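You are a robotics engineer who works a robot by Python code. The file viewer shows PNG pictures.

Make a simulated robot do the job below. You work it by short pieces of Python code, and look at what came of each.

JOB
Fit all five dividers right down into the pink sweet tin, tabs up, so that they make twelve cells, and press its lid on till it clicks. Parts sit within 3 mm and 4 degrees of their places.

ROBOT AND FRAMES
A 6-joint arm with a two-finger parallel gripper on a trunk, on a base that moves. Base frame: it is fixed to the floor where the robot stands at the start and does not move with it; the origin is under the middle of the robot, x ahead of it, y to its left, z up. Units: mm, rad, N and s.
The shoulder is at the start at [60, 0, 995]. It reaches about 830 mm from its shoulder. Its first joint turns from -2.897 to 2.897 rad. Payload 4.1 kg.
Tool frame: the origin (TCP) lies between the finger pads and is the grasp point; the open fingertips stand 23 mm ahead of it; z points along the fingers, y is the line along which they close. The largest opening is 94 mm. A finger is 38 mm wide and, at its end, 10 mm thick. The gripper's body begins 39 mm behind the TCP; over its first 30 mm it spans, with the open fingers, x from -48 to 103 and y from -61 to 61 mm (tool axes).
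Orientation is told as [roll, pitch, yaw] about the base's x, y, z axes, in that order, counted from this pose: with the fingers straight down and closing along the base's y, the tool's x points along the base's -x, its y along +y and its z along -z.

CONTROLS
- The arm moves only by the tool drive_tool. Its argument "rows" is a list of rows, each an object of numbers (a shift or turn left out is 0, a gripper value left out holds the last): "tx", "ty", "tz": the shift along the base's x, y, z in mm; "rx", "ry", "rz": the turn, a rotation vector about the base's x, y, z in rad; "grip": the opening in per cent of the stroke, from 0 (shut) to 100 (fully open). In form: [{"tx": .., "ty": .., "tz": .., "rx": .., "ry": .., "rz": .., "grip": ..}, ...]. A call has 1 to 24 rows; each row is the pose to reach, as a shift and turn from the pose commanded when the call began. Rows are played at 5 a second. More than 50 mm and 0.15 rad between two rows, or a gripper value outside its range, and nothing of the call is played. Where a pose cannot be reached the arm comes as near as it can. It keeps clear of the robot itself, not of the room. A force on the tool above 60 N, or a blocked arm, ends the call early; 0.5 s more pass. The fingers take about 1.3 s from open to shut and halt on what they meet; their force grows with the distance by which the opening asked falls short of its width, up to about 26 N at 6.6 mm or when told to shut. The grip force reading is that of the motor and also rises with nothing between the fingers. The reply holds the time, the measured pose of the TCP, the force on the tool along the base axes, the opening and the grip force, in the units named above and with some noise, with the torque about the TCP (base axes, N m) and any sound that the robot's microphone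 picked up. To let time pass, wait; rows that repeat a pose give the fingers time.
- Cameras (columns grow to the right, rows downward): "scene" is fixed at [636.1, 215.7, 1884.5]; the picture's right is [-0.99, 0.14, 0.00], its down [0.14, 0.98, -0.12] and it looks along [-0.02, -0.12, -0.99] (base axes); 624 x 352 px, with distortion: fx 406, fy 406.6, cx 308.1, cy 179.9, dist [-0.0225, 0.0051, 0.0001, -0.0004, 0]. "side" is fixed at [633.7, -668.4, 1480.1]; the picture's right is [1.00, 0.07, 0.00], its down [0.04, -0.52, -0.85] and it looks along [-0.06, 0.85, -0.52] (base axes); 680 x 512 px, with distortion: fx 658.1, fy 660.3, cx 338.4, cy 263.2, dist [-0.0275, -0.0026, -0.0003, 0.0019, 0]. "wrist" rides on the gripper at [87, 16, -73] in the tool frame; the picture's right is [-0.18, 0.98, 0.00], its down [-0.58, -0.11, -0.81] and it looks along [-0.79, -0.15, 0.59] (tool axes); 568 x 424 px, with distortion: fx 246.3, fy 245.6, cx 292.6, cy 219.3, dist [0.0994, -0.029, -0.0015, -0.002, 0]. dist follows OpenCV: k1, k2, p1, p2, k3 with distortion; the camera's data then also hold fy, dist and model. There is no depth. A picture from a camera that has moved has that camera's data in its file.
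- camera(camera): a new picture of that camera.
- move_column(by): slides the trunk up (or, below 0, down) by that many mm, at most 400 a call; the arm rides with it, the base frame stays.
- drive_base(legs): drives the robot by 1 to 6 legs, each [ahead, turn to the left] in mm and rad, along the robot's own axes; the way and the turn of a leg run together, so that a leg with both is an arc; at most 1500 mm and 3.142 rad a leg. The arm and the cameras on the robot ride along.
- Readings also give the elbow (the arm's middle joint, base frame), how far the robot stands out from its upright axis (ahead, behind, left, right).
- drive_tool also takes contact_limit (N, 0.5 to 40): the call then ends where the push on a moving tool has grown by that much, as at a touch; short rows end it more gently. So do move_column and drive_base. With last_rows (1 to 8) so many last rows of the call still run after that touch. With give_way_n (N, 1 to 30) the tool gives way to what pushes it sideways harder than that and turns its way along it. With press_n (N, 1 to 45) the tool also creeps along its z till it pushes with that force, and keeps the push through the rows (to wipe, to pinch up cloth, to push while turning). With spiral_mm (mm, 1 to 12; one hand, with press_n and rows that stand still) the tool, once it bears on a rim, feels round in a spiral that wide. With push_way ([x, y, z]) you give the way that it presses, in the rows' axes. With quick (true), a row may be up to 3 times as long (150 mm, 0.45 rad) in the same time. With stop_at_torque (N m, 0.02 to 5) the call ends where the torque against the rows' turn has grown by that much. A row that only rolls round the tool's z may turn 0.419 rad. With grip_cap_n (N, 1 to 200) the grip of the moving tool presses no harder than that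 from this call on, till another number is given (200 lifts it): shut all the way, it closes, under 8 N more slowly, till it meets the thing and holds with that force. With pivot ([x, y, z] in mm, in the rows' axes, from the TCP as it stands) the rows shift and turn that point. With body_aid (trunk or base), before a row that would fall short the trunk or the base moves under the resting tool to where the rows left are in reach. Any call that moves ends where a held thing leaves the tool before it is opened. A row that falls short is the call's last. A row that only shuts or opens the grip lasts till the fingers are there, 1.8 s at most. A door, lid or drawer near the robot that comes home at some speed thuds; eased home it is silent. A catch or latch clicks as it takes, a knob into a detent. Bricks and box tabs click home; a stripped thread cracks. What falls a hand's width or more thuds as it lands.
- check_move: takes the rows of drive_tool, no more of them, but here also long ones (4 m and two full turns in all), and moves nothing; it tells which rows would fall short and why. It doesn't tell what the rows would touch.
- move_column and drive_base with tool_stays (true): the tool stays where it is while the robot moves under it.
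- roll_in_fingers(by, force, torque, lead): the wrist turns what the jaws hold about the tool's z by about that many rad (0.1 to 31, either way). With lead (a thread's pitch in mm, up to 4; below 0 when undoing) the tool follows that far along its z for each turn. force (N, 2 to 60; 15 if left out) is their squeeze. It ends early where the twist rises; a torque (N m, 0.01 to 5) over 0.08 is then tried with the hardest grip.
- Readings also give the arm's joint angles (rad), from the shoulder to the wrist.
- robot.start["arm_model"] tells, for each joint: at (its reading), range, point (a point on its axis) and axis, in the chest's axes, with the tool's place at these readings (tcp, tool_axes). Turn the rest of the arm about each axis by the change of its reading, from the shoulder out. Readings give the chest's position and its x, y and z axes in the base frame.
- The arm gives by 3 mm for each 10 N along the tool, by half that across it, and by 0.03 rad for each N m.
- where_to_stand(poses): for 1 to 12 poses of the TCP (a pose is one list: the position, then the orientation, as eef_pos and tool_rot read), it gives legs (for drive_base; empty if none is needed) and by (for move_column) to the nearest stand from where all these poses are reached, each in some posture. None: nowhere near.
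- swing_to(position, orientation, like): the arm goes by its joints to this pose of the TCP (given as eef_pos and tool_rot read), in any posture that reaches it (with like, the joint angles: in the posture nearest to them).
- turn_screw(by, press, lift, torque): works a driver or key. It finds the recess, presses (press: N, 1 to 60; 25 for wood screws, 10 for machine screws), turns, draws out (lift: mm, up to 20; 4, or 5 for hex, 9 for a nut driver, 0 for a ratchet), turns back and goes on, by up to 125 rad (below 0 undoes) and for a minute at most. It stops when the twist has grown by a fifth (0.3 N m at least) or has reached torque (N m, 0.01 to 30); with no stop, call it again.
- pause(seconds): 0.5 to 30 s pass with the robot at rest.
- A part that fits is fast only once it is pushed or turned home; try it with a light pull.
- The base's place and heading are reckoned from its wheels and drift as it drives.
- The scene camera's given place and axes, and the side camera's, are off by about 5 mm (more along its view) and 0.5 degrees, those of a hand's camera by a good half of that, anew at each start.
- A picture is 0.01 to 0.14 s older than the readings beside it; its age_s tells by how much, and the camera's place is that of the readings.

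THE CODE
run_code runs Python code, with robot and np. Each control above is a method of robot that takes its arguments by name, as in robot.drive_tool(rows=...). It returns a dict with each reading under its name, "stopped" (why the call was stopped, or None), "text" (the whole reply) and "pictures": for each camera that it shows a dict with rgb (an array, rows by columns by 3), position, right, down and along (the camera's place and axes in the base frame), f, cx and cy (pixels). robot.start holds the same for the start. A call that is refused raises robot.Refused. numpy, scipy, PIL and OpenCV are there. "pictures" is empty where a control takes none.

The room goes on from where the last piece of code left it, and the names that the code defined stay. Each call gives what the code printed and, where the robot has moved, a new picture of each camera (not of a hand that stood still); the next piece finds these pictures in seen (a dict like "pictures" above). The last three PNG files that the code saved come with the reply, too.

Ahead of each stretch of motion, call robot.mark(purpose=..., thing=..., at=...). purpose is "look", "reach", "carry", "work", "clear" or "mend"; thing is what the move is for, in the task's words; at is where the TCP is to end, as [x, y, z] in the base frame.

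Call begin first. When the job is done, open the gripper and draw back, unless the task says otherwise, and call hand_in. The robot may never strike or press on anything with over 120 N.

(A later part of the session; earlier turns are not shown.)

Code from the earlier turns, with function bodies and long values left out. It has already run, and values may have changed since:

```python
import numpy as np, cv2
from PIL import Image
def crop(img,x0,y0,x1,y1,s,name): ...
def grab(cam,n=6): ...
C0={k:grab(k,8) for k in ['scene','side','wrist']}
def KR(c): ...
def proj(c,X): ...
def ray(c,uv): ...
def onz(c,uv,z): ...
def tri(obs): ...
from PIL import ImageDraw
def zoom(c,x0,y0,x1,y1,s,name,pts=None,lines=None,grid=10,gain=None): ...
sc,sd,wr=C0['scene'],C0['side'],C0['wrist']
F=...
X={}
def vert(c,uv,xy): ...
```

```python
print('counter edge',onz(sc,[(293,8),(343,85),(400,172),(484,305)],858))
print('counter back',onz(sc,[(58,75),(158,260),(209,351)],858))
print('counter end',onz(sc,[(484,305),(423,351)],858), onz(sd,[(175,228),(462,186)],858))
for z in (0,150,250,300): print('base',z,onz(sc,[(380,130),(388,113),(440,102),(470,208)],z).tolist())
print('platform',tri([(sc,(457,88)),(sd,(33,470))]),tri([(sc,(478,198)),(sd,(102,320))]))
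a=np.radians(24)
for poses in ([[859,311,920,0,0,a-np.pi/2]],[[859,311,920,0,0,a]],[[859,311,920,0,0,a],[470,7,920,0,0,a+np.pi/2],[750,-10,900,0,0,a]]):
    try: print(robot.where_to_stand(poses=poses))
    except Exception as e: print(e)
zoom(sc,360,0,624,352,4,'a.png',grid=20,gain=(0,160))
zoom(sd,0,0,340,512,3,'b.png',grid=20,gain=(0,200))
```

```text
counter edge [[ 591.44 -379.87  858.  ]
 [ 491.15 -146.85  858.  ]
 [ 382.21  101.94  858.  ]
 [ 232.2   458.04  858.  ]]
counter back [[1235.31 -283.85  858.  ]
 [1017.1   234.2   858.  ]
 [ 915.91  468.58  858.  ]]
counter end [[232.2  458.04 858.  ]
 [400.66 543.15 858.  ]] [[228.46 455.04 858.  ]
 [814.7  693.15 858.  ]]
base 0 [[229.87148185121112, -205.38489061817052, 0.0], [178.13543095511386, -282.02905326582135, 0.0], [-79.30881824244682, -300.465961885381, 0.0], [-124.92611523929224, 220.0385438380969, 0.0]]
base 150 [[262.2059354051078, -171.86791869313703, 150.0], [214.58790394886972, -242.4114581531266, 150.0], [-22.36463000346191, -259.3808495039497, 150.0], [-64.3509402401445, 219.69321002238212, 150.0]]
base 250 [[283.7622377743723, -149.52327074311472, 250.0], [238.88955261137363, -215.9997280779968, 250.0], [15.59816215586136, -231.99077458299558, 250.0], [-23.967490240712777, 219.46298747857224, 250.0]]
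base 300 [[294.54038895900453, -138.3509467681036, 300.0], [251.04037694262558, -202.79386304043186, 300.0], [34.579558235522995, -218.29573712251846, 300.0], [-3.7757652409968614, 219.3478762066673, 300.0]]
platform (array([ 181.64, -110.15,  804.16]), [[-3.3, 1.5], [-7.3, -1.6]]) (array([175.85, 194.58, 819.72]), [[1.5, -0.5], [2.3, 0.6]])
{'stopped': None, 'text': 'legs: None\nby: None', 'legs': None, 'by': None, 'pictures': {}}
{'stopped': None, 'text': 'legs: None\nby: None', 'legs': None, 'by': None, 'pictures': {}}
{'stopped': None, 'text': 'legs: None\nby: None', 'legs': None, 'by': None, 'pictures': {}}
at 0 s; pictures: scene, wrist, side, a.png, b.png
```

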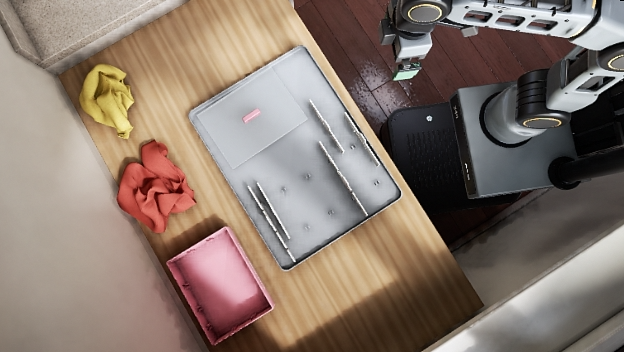

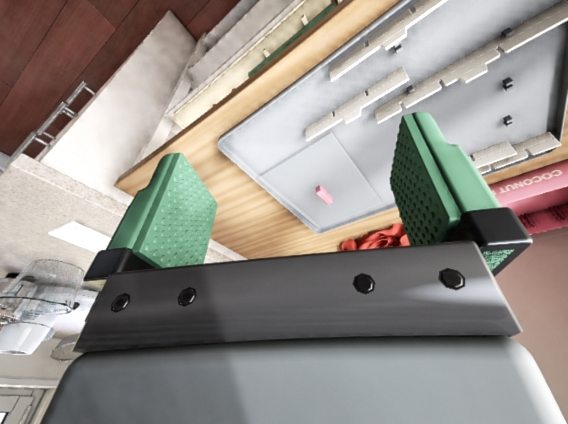

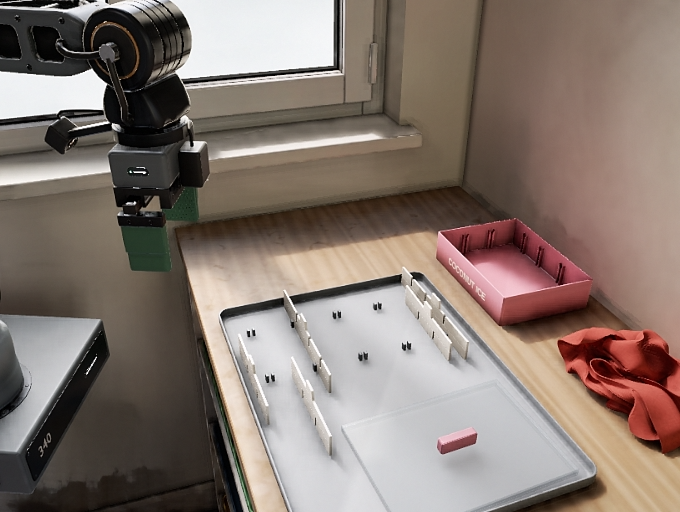

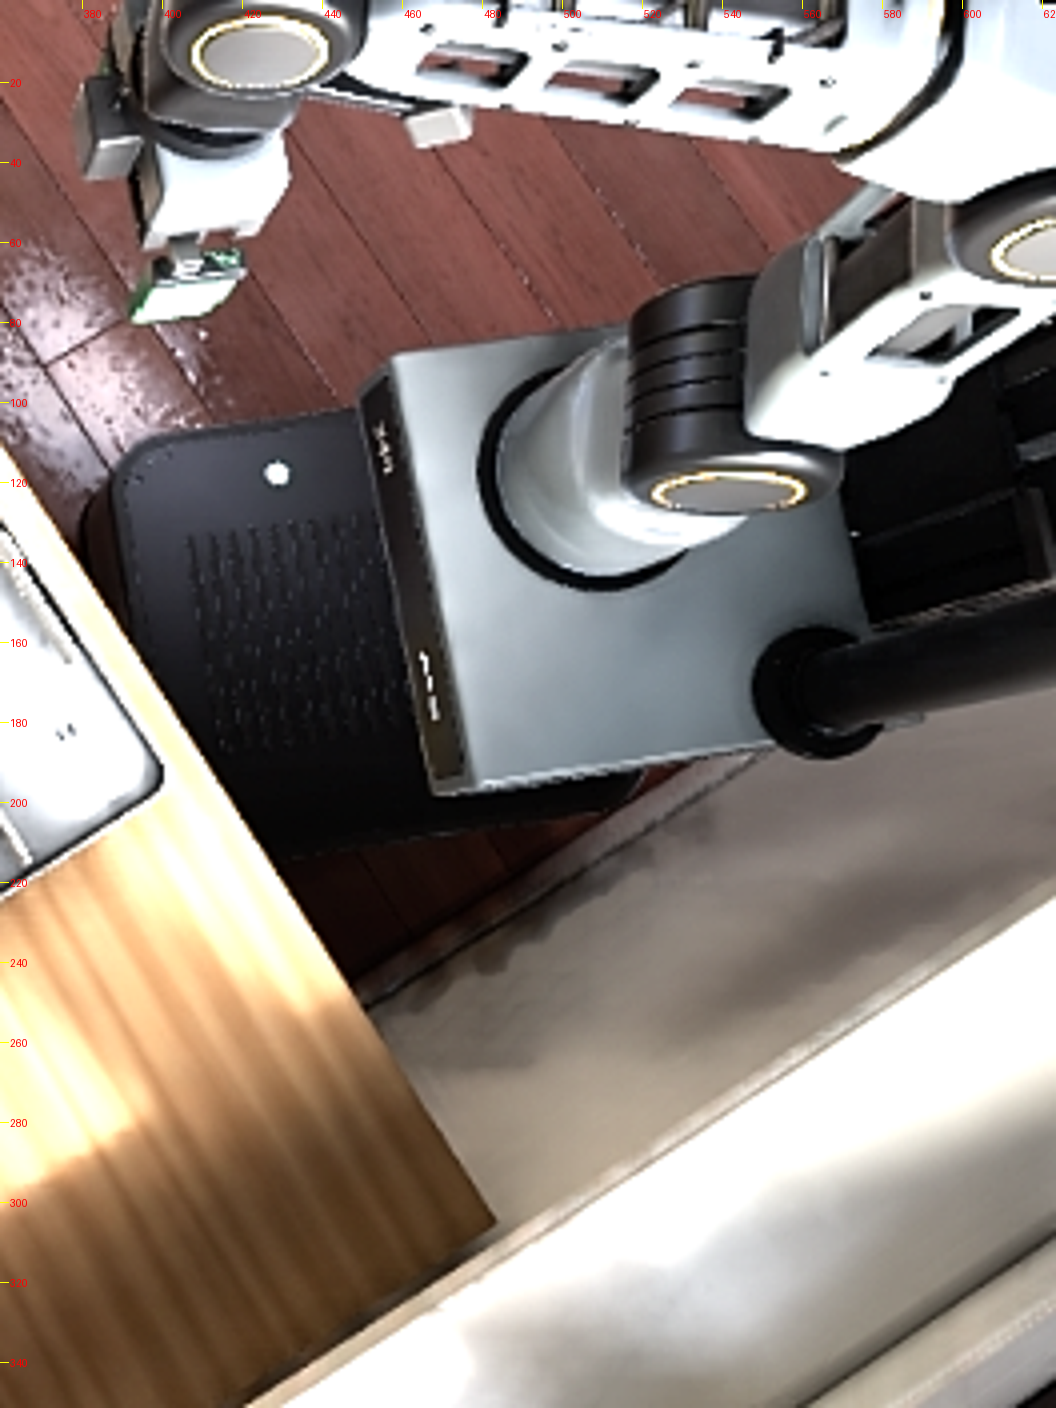

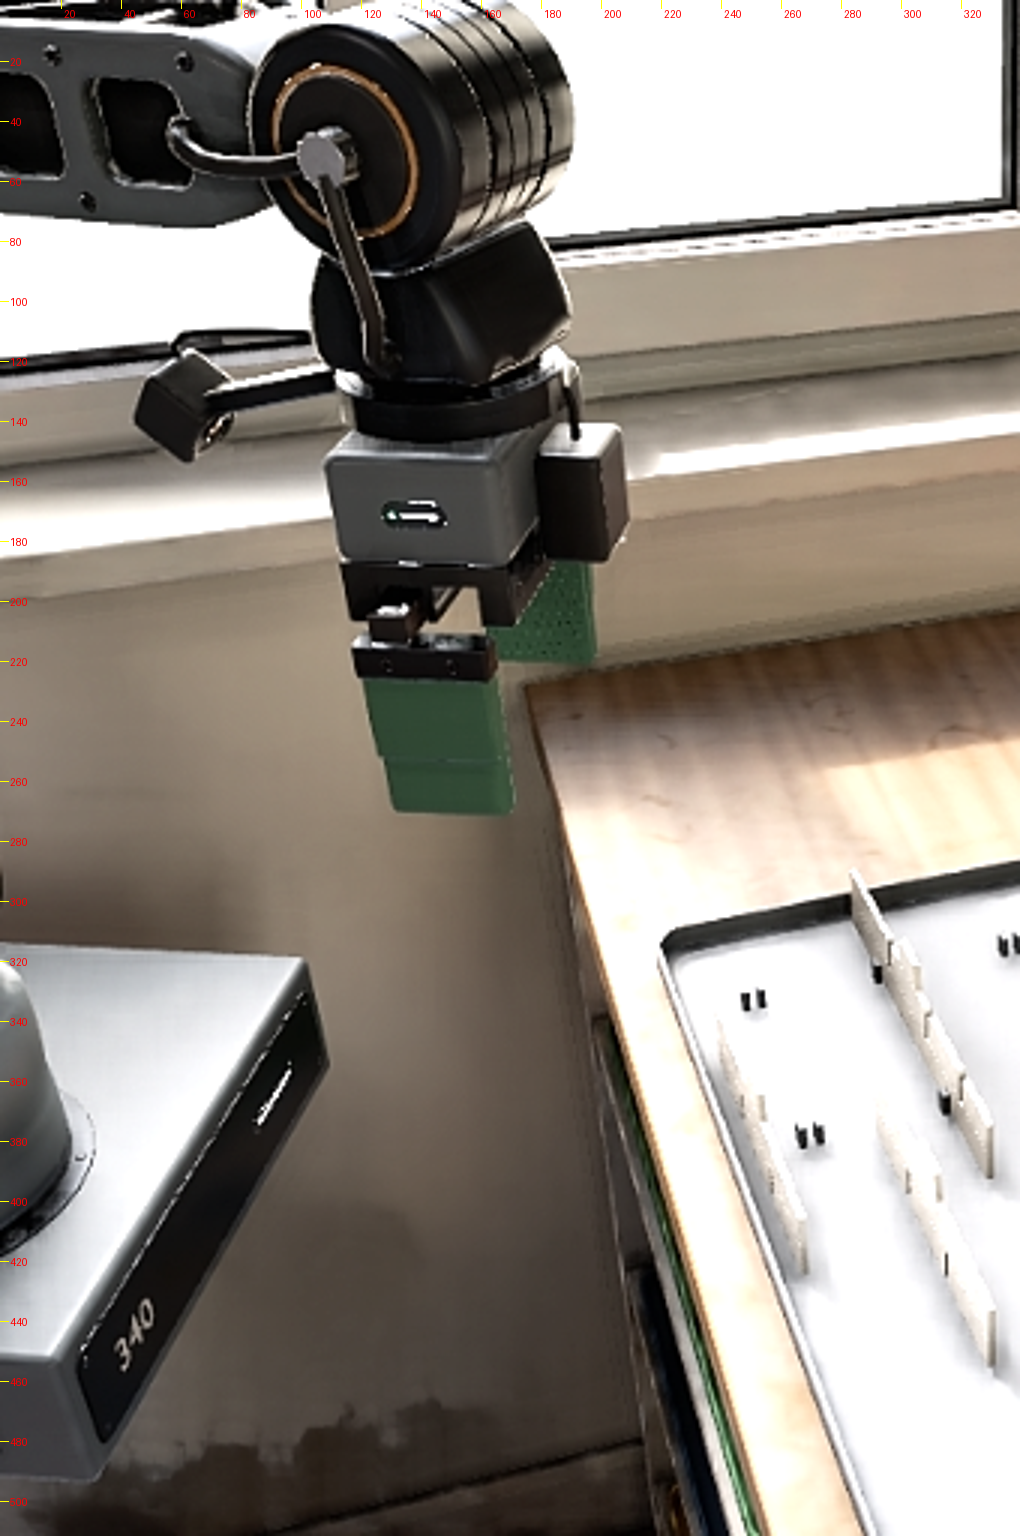

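```python
th=np.radians(23.3); nn=np.array([np.cos(th),np.sin(th),0]); tt=np.array([-np.sin(th),np.cos(th),0])
def NT(p): p=np.array(p,float); return np.array([p@nn,p@tt,p[2]]) if p.ndim==1 else np.c_[p@nn,p@tt,p[:,2]]
def XY(n,t,z): return n*nn+t*tt+np.array([0,0,z])
for k in X: print(k,NT(X[k]))
for n in (700,740,780,820,850,880,910):
    for yaw in (th,th+np.pi/2):
        r=robot.where_to_stand(poses=[list(XY(n,-52,920))+[0,0,yaw]]); print(n,round(yaw,2),r['legs'],r['by'])
zoom(wr,0,0,340,220,4,'a.png',grid=20)
zoom(sd,140,300,300,512,6,'b.png',grid=20,gain=(0,120))
```

```text
L1far [525.42 -10.76 894.29]
L1near [ 529.08 -227.92  895.56]
S1far [ 433.31 -100.18  894.15]
S1near [ 435.72 -258.03  896.55]
S2far [ 491.46 -173.79  894.16]
S2near [ 494.21 -332.35  896.36]
L2far [733.83  -7.85 893.73]
L2near [ 737.32 -224.49  894.55]
S3far [716.31 -61.77 894.16]
S3near [ 713.44 -219.61  895.35]
Tfl [831.95  56.79 911.24]
Tfr [991.78  56.54 911.26]
Tnr [ 994.24 -165.35  909.63]
Tnl [ 830.61 -165.43  910.96]
peg1 [457.42 -66.19 869.1 ]
peg2 [ 459.6  -175.17  869.02]
peg3 [595.58 -63.98 868.69]
peg4 [ 598.14 -171.78  868.59]
peg5 [665.6  -62.24 868.81]
peg6 [ 666.65 -173.94  870.62]
700 0.41 [[0.0, 0.785], [106.1, 0.0], [0.0, -0.524]] 100.0
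700 1.98 [[0.0, 0.785], [106.1, 0.0], [0.0, -0.524]] 100.0
740 0.41 [[0.0, 0.785], [106.1, 0.0], [0.0, -0.524]] 100.0
740 1.98 [[0.0, 0.785], [106.1, 0.0], [0.0, -0.524]] 100.0
780 0.41 [[0.0, -0.464], [167.7, 0.0], [0.0, 0.988]] 100.0
780 1.98 [[0.0, -0.464], [167.7, 0.0], [0.0, 0.988]] 100.0
820 0.41 None None
820 1.98 None None
850 0.41 None None
850 1.98 None None
880 0.41 None None
880 1.98 None None
910 0.41 None None
910 1.98 None None
at 0 s; pictures: scene, wrist, side, a.png, b.png
```

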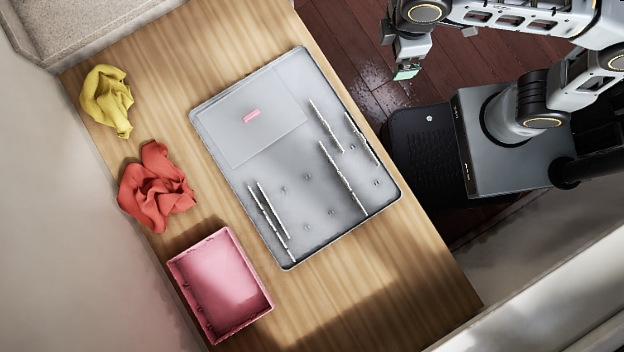

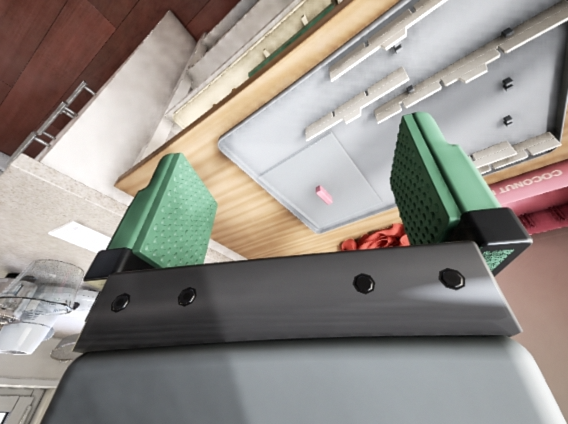

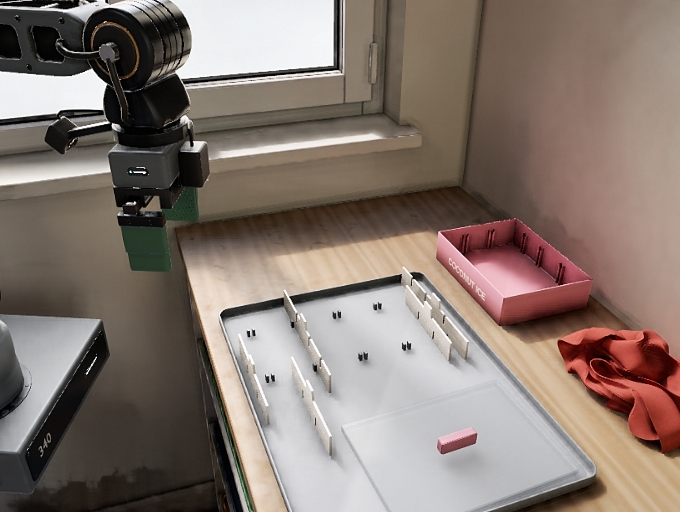

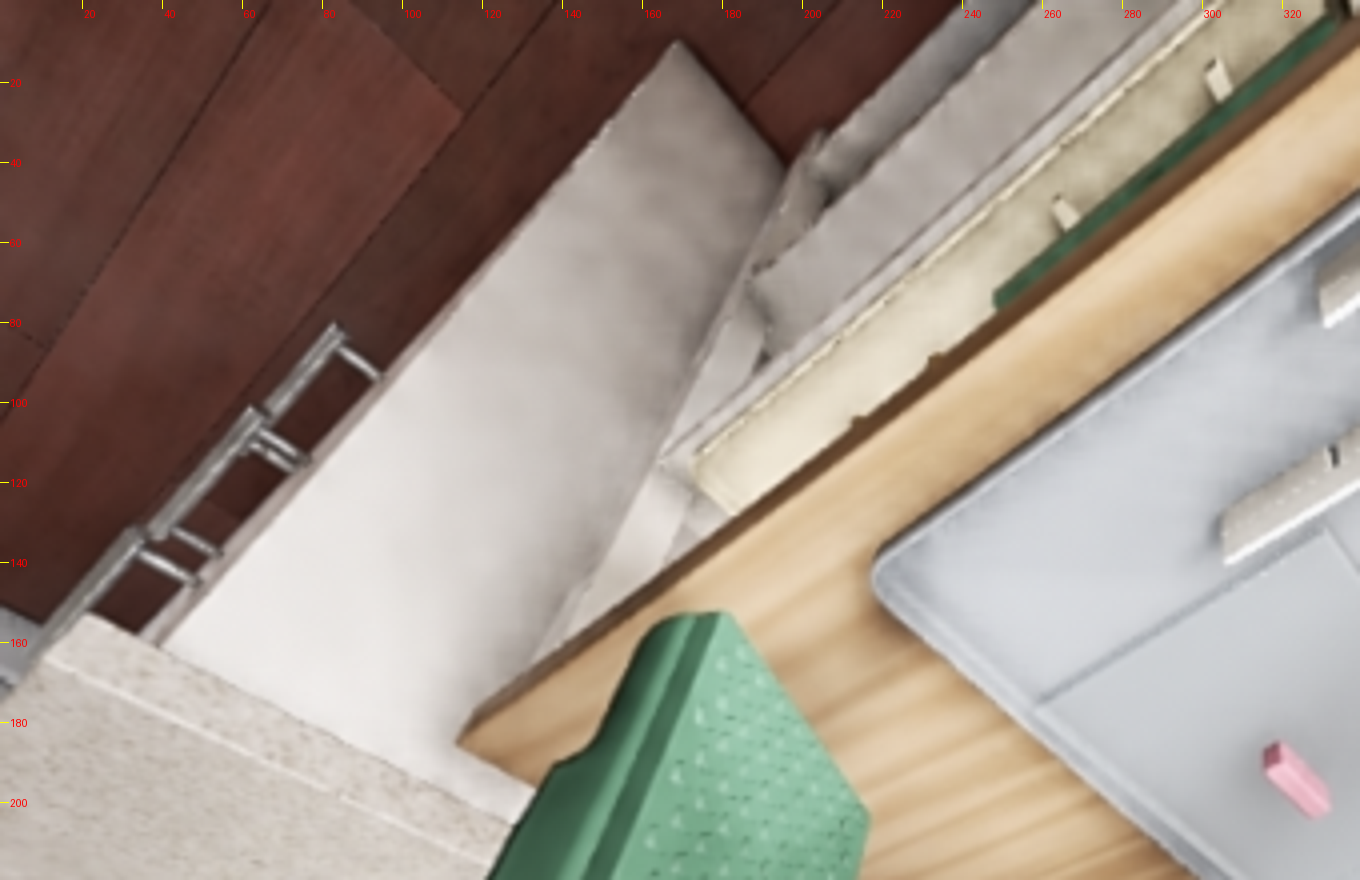

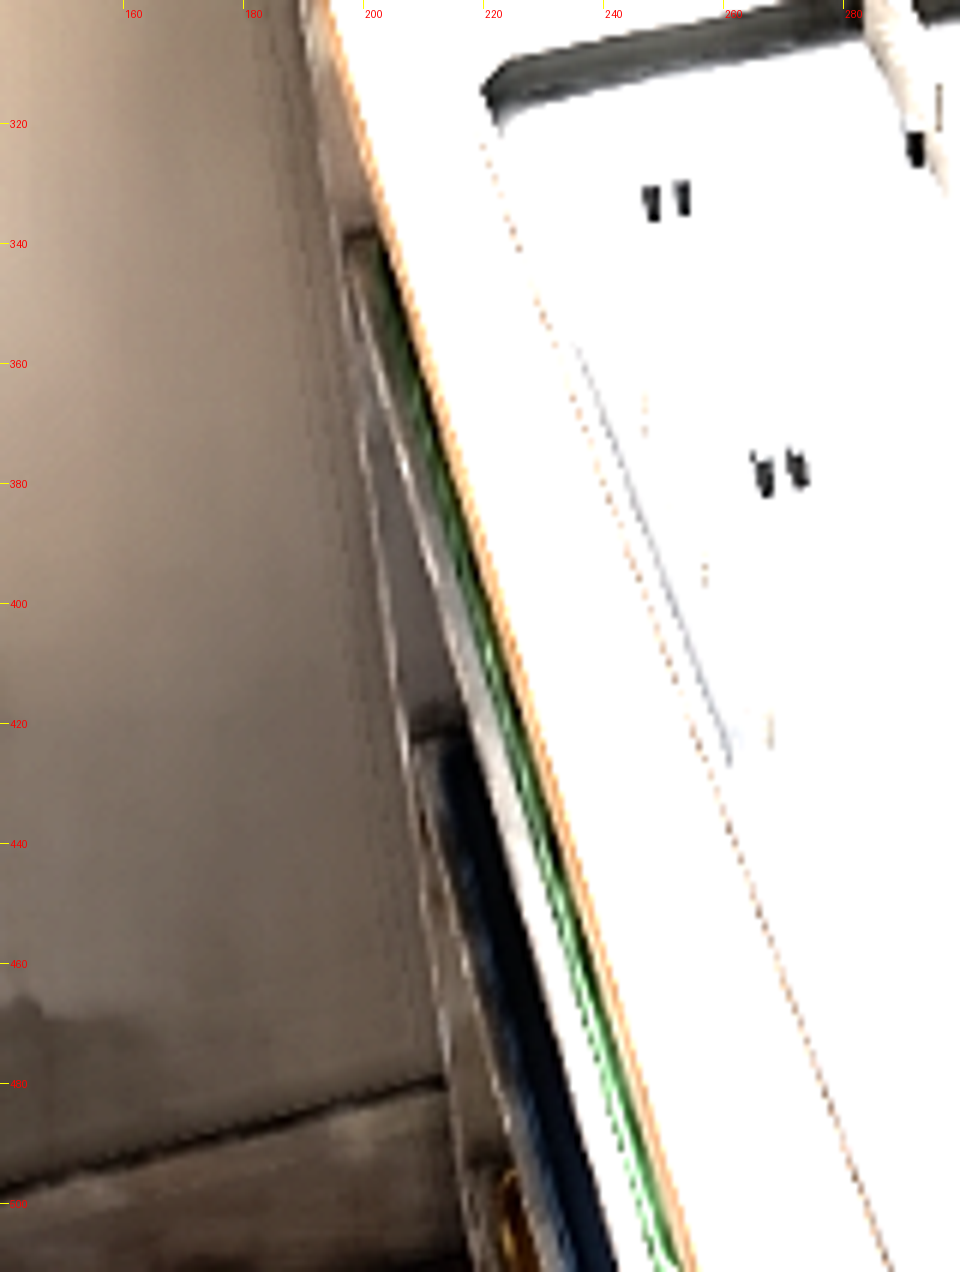

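```python
zoom(sd,150,90,480,250,4,'a.png',grid=20)
zoom(sc,180,35,330,185,8,'b.png',gain=(100,255))
zoom(sd,330,365,610,512,5,'c.png',gain=(100,255))
def line3d(c1,a1,b1,c2,a2,b2):
    p1,v1=ray(c1,[a1,b1]); p2,v2=ray(c2,[a2,b2]); N=np.cross(v2[0],v2[1])
    return np.array([p1+v*((p2-p1)@N)/(v@N) for v in v1])
print('sill',NT(line3d(sc,(423,351),(624,224),sd,(0,186),(422,135))))
print('tray',NT(onz(sc,[(302,45),(189,115),(285,270),(401,195)],875)))
print('cloth',NT(onz(sc,[(196,204),(165,232),(158,235),(130,215)],865)))
```

```text
sill [[ 595.41  283.22 1006.95]
 [  77.01  294.03 1008.27]]
tray [[ 431.21 -472.97  875.  ]
 [ 776.3  -463.4   875.  ]
 [ 767.22   -1.98  875.  ]
 [ 425.5    -7.62  875.  ]]
cloth [[ 875.2  -257.61  865.  ]
 [ 975.98 -237.36  865.  ]
 [ 994.57 -240.01  865.  ]
 [1030.88 -320.45  865.  ]]
at 0 s; pictures: a.png, b.png, c.png
```

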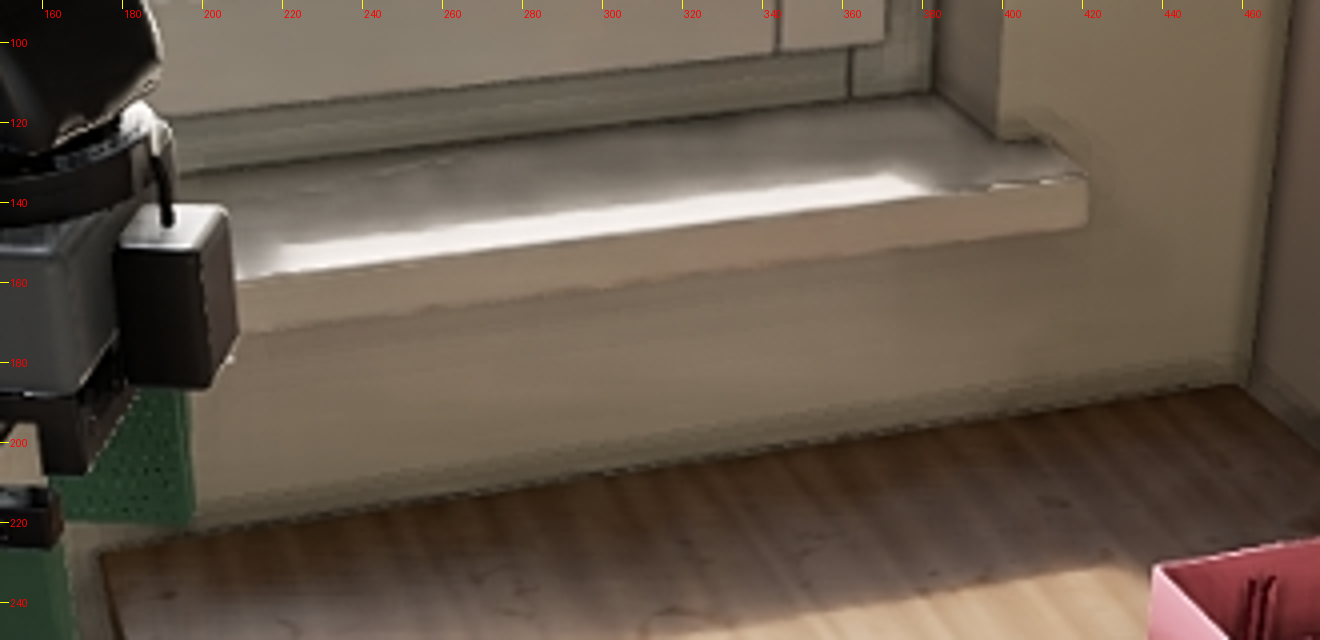

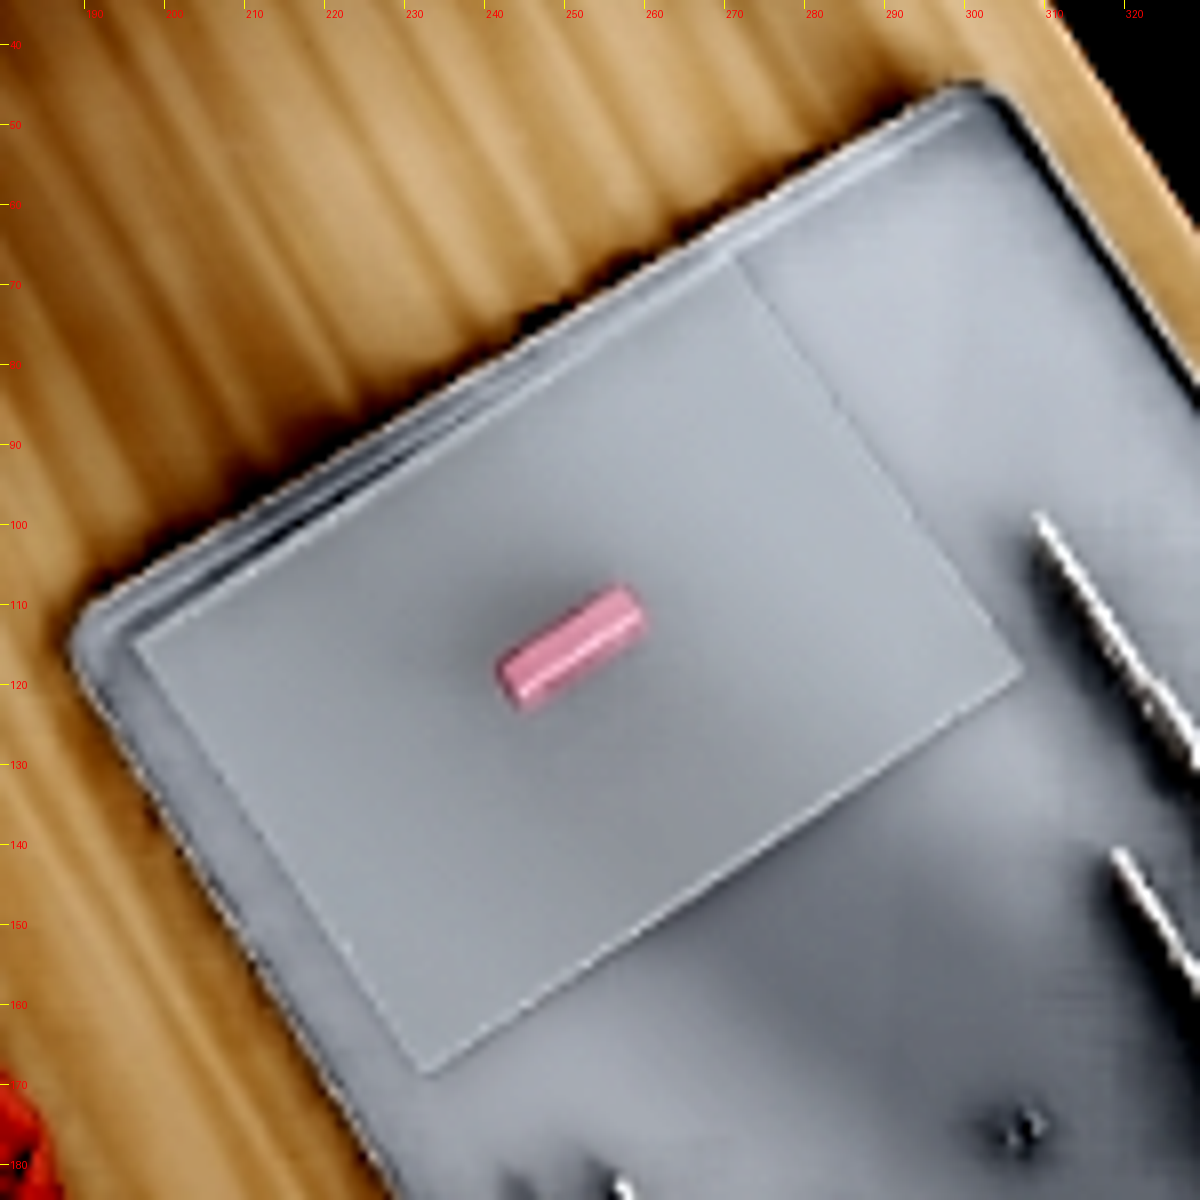

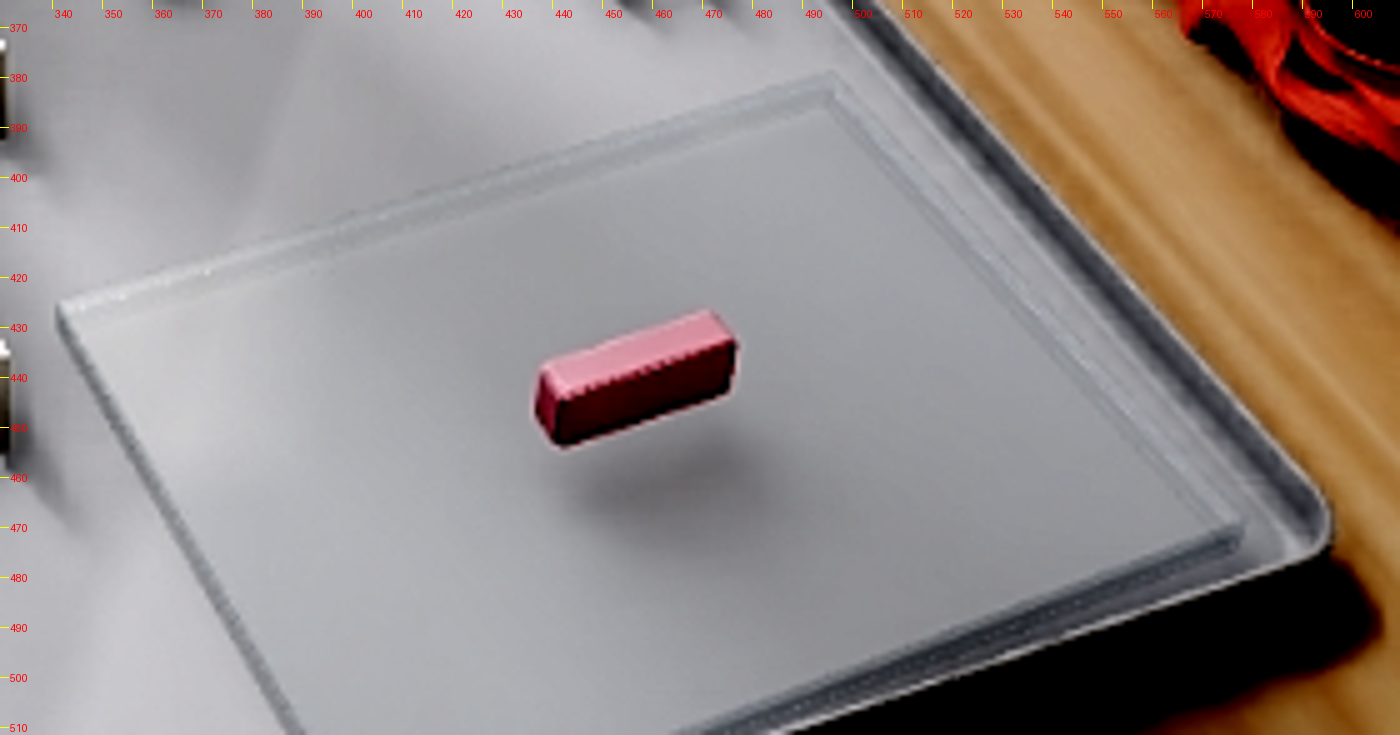

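```python
from scipy.spatial.transform import Rotation as Rot, Slerp
R0=np.diag([-1.,1,-1])
def Rof(rpy): return Rot.from_euler('xyz',rpy).as_matrix()@R0
def rpyof(R): return Rot.from_matrix(R@R0).as_euler('xyz')
r=robot.camera(camera='wrist'); print(r.keys(), r['text'])
for i in range(4):
    p=robot.camera(camera='wrist')['pictures']['wrist']; print(p['position'].tolist(),p['along'].tolist(),p['right'].tolist())
robot.mark(purpose='reach',thing='pink sweet tin',at=XY(857,-165,918).tolist())
r=robot.drive_base(legs=[[118,0.407]])
print(r['text']); print(NT(r['eef_pos']))
```

```text
dict_keys(['stopped', 'text', 'taken', 'pictures']) taken
[332.0, -80.3, 1246.0] [0.7928, -0.1479, -0.5913] [0.1836, 0.983, 0.0004]
[332.0, -80.3, 1246.0] [0.7928, -0.1479, -0.5913] [0.1836, 0.983, 0.0004]
[332.0, -80.3, 1246.0] [0.7928, -0.1479, -0.5913] [0.1836, 0.983, 0.0004]
[332.0, -80.3, 1246.0] [0.7928, -0.1479, -0.5913] [0.1836, 0.983, 0.0004]
t: 1.9
eef_pos: [536.0, 98.2, 1174.0]
tool_rot: [0.001, -0.001, 0.406]
force: [-0.6, 0.6, 0.4]
ft_torque: [-0.03, 0.01, -0.03]
gripper_width: 93.9
gripper_force: 0.0
joint angles: [0.264, -0.002, 0.0, 1.553, 0.0, 1.59, -0.264]
elbow: [205.6, 49.6, 1309.3]
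trunk travel left (down, up): [-425.0, 165.0]
robot x, y, heading: [114.8, 23.6, 0.406]
stands out: [467.0, 255.0, 276.0, 268.0]
chest position: [115.1, 22.8, 994.8]
chest axes: [[0.9194, 0.3934, 0.0001], [-0.3934, 0.9194, 0.0], [-0.0001, -0.0001, 1.0]]
[ 531.13 -121.82 1174.  ]
at 2 s; pictures: scene, wrist, side
```

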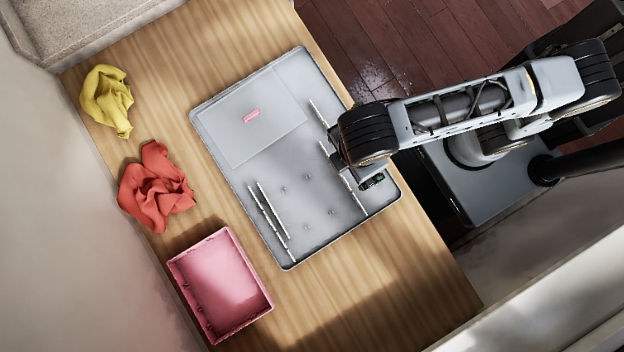

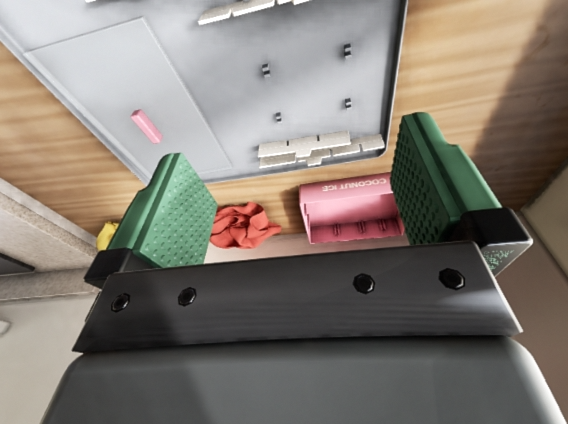

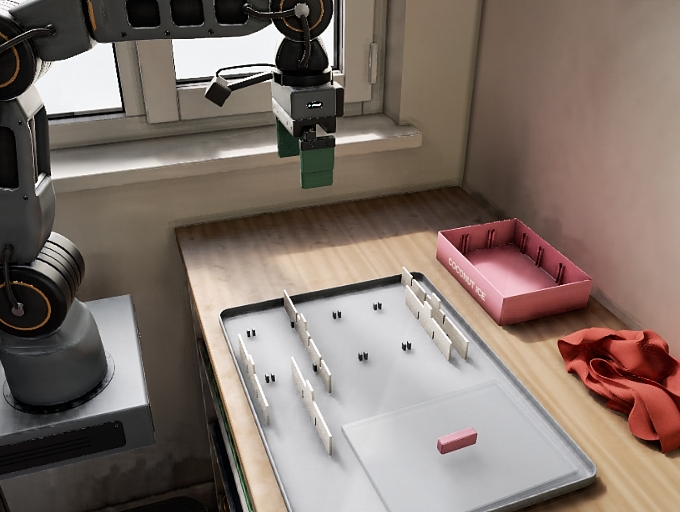

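```python
from scipy.interpolate import PchipInterpolator, CubicSpline
S={'r':r}
VIEWS=[dict(C0['wrist'],name='start',rd=robot.start)]
def view(name,n=6,cams=('wrist',)):
    out={}
    for c in cams:
        q=grab(c,n); q['name']=name; q['rd']={k:v for k,v in S['r'].items() if k!='pictures'}; q['cam']=c
        out[c]=q
        if c=='wrist': VIEWS.append(q)
        else: FIX.append(q)
    return out['wrist'] if cams==('wrist',) else out
FIX=[]
V=view('based',cams=('wrist','side','scene'))
def cur(): return np.array(S['r']['eef_pos'],float),Rof(S['r']['tool_rot'])
def Ryaw(a,tilt=0.):
    # a: yaw from the counter normal; tilt: fingers lean away along tool -x
    return Rot.from_euler('z',th+a).as_matrix()@Rot.from_euler('y',-tilt).as_matrix()@R0
def path(wps,step=35.,astep=0.11,start=None,nmin=2,ease=True):
    p0,Rs=cur() if start is None else start
    Ps=[p0]+[np.array(w[0],float) for w in wps]; Rs_=[Rs]
    for w in wps: Rs_.append(Rs_[-1] if w[1] is None else w[1])
    L=[0]
    for i in range(1,len(Ps)):
        L.append(L[-1]+max(np.linalg.norm(Ps[i]-Ps[i-1])/step,Rot.from_matrix(Rs_[i]@Rs_[i-1].T).magnitude()/astep,1e-3))
    L=np.array(L); f=PchipInterpolator(L,np.array(Ps)) if len(Ps)>2 else (lambda s:Ps[0]+(Ps[1]-Ps[0])*s/L[-1])
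    sl=Slerp(L,Rot.from_matrix(np.array(Rs_)))
    N=max(nmin,int(np.ceil(L[-1]))+(2 if ease else 0))
    while True:
        w=np.ones(N)
        if ease and N>=4: w[0]=.5; w[-1]=.35; w[-2]=.75
        s=np.cumsum(w)/w.sum()*L[-1]; s[-1]=L[-1]
        pp=np.array([f(x) for x in s]); rr=sl(s)
        d=np.linalg.norm(np.diff(np.r_[[p0],pp],axis=0),axis=1).max()
        ra=Rot.from_matrix(np.r_[[Rs],rr.as_matrix()]); da=(ra[1:]*ra[:-1].inv()).magnitude().max()
        if d<49 and da<0.148: break
        N+=1
    rows=[]
    for p,R,x in zip(pp,rr.as_matrix(),s):
        rv=Rot.from_matrix(R@Rs.T).as_rotvec(); d=p-p0
        row=dict(tx=d[0],ty=d[1],tz=d[2],rx=rv[0],ry=rv[1],rz=rv[2])
        k=min(np.searchsorted(L,x-1e-9),len(wps)); k=max(k,1)
        if len(wps[k-1])>2 and wps[k-1][2] is not None: row['grip']=wps[k-1][2]
        rows.append({a:float(b) for a,b in row.items()})
    return rows
def show(r):
    p=np.array(r['eef_pos']); e=np.array(r['tool_rot'])
    print('t',r['t'],'NT',NT(p),'rpy',np.round([e[0],e[1],e[2]-th],4).tolist(),'F',NT(r['force']),'T',NT(r['ft_torque']),'w',r['gripper_width'],'gf',r['gripper_force'],'stop',r['stopped'])
    ex=[l for l in r['text'].split('\n') if not l.startswith(('t:','eef_pos','tool_rot','force:','ft_torque','gripper_','elbow','trunk','robot x','stands','chest'))]
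    print('   ',' | '.join(ex))
def drive(rows,**kw):
    r=robot.drive_tool(rows=rows,**kw); S['r']=r; show(r); return r
tl=np.radians(27)
Rg=Ryaw(0,tl); print(Rg[:,2]@nn,Rg[:,2][2])
rows=path([(XY(700,-165,1060),Ryaw(0,tl/2)),(XY(838,-165,960),Rg),(XY(852,-165,918),Rg),(XY(852,25,920),Rg),(XY(520,25,920),Rg)],step=48)
print(len(rows)); print(robot.check_move(rows=rows[:24])['text'])
for q in VIEWS:
    rd=q['rd']; R=Rof(rd['tool_rot']); print(R.T@(q['position']-rd['eef_pos']),np.round(R.T@q['right'],4).tolist(),np.round(R.T@q['along'],4).tolist())
w=VIEWS[-1]
zoom(w,180,0,440,260,5,'a.png',pts=proj(w,list(X.values())))
```

```text
0.45399049973954675 -0.8910065241883677
29
every row is in reach
[ 86.95  16.2  -72.97] [-0.1836, 0.983, -0.0] [-0.7916, -0.1479, 0.5929]
[ 85.25  16.07 -73.07] [-0.1868, 0.9824, 0.0002] [-0.7911, -0.1506, 0.5927]
at 2 s; pictures: scene, wrist, side, a.png
```

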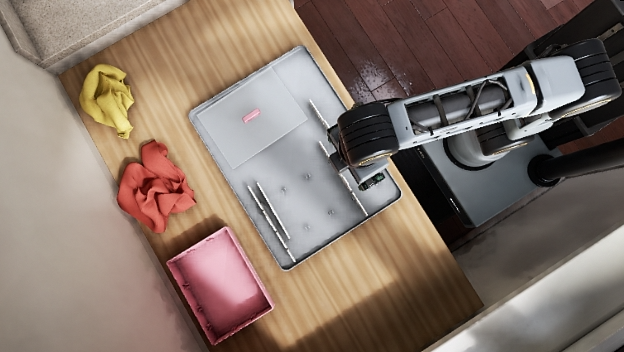

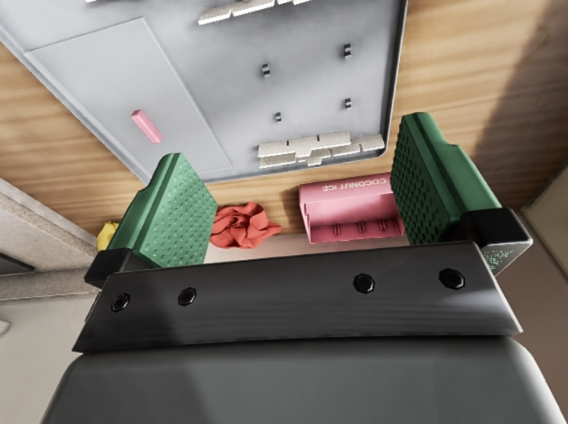

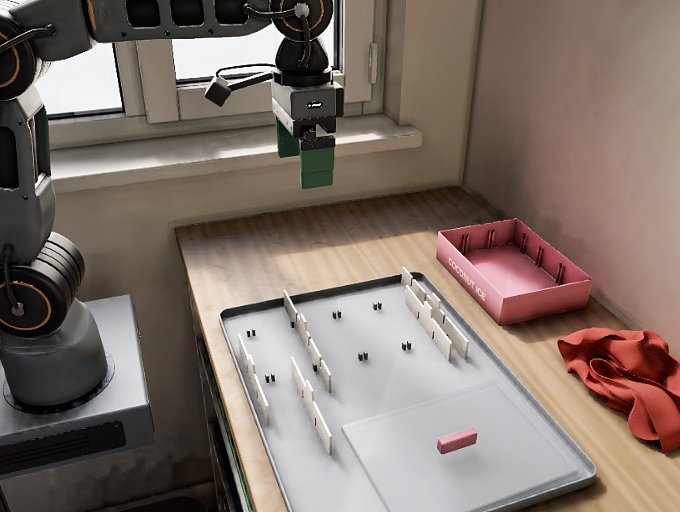

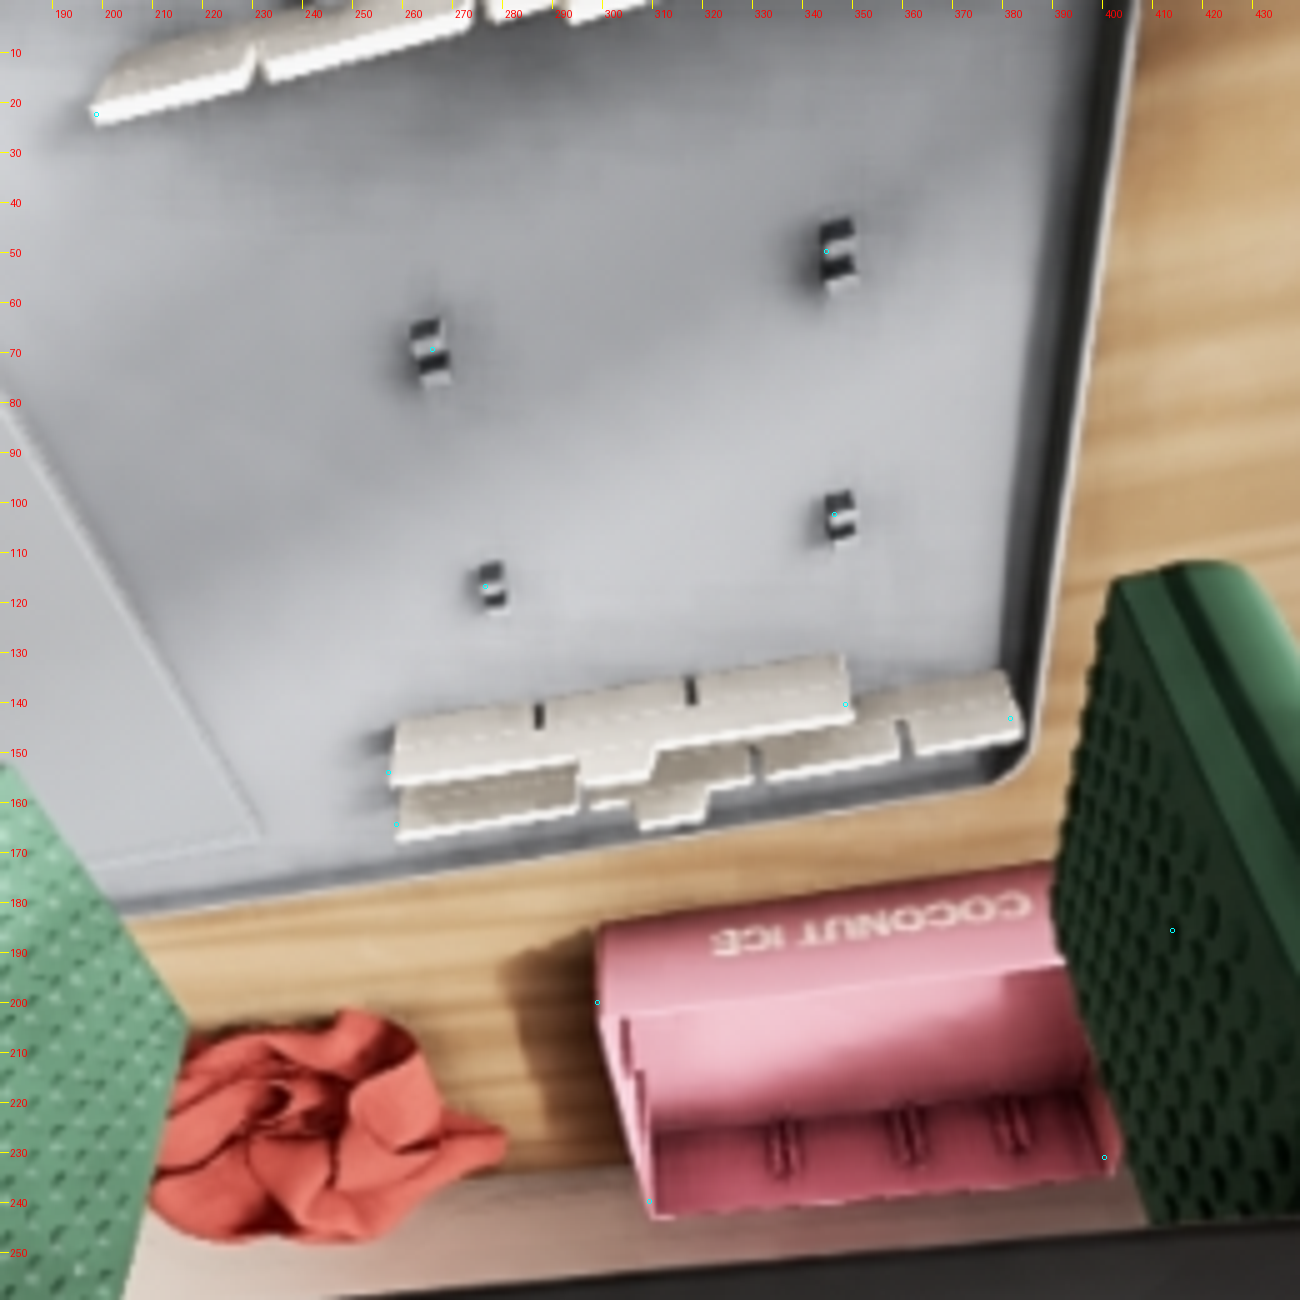

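```python
robot.mark(purpose='reach',thing='pink sweet tin',at=XY(859,-165,918).tolist())
rows=path([(XY(720,-160,1065),Ryaw(0,tl*0.65),32),(XY(838,-165,960),Rg,32)],step=42)
print(len(rows)); r=drive(rows)
V=view('tin_pre',cams=('wrist','side','scene'))
w=V['wrist']
rd=w['rd']; R=Rof(rd['tool_rot']); print(R.T@(w['position']-rd['eef_pos']),np.round(R.T@w['right'],4).tolist(),np.round(R.T@w['along'],4).tolist())
zoom(w,150,0,568,300,3,'a.png',pts=proj(w,list(X.values())),grid=20)
zoom(V['side'],400,180,620,380,5,'b.png')
```

```text
12
t 4.7 NT [ 839.87 -165.4   958.2 ] rpy [-0.003, -0.465, -0.0037] F [ 0.81 -0.13  0.2 ] T [ 0.03  0.01 -0.02] w 29.8 gf 0.1 stop None
    joint angles: [0.234, 0.901, 0.0, 0.908, 0.133, 0.883, -0.293] | joints allow a turn about the tool's z of: [3.316, -2.618]
[ 86.93  16.03 -73.87] [-0.1833, 0.983, -0.0024] [-0.793, -0.1465, 0.5914]
at 5 s; pictures: scene, wrist, side, a.png, b.png
```

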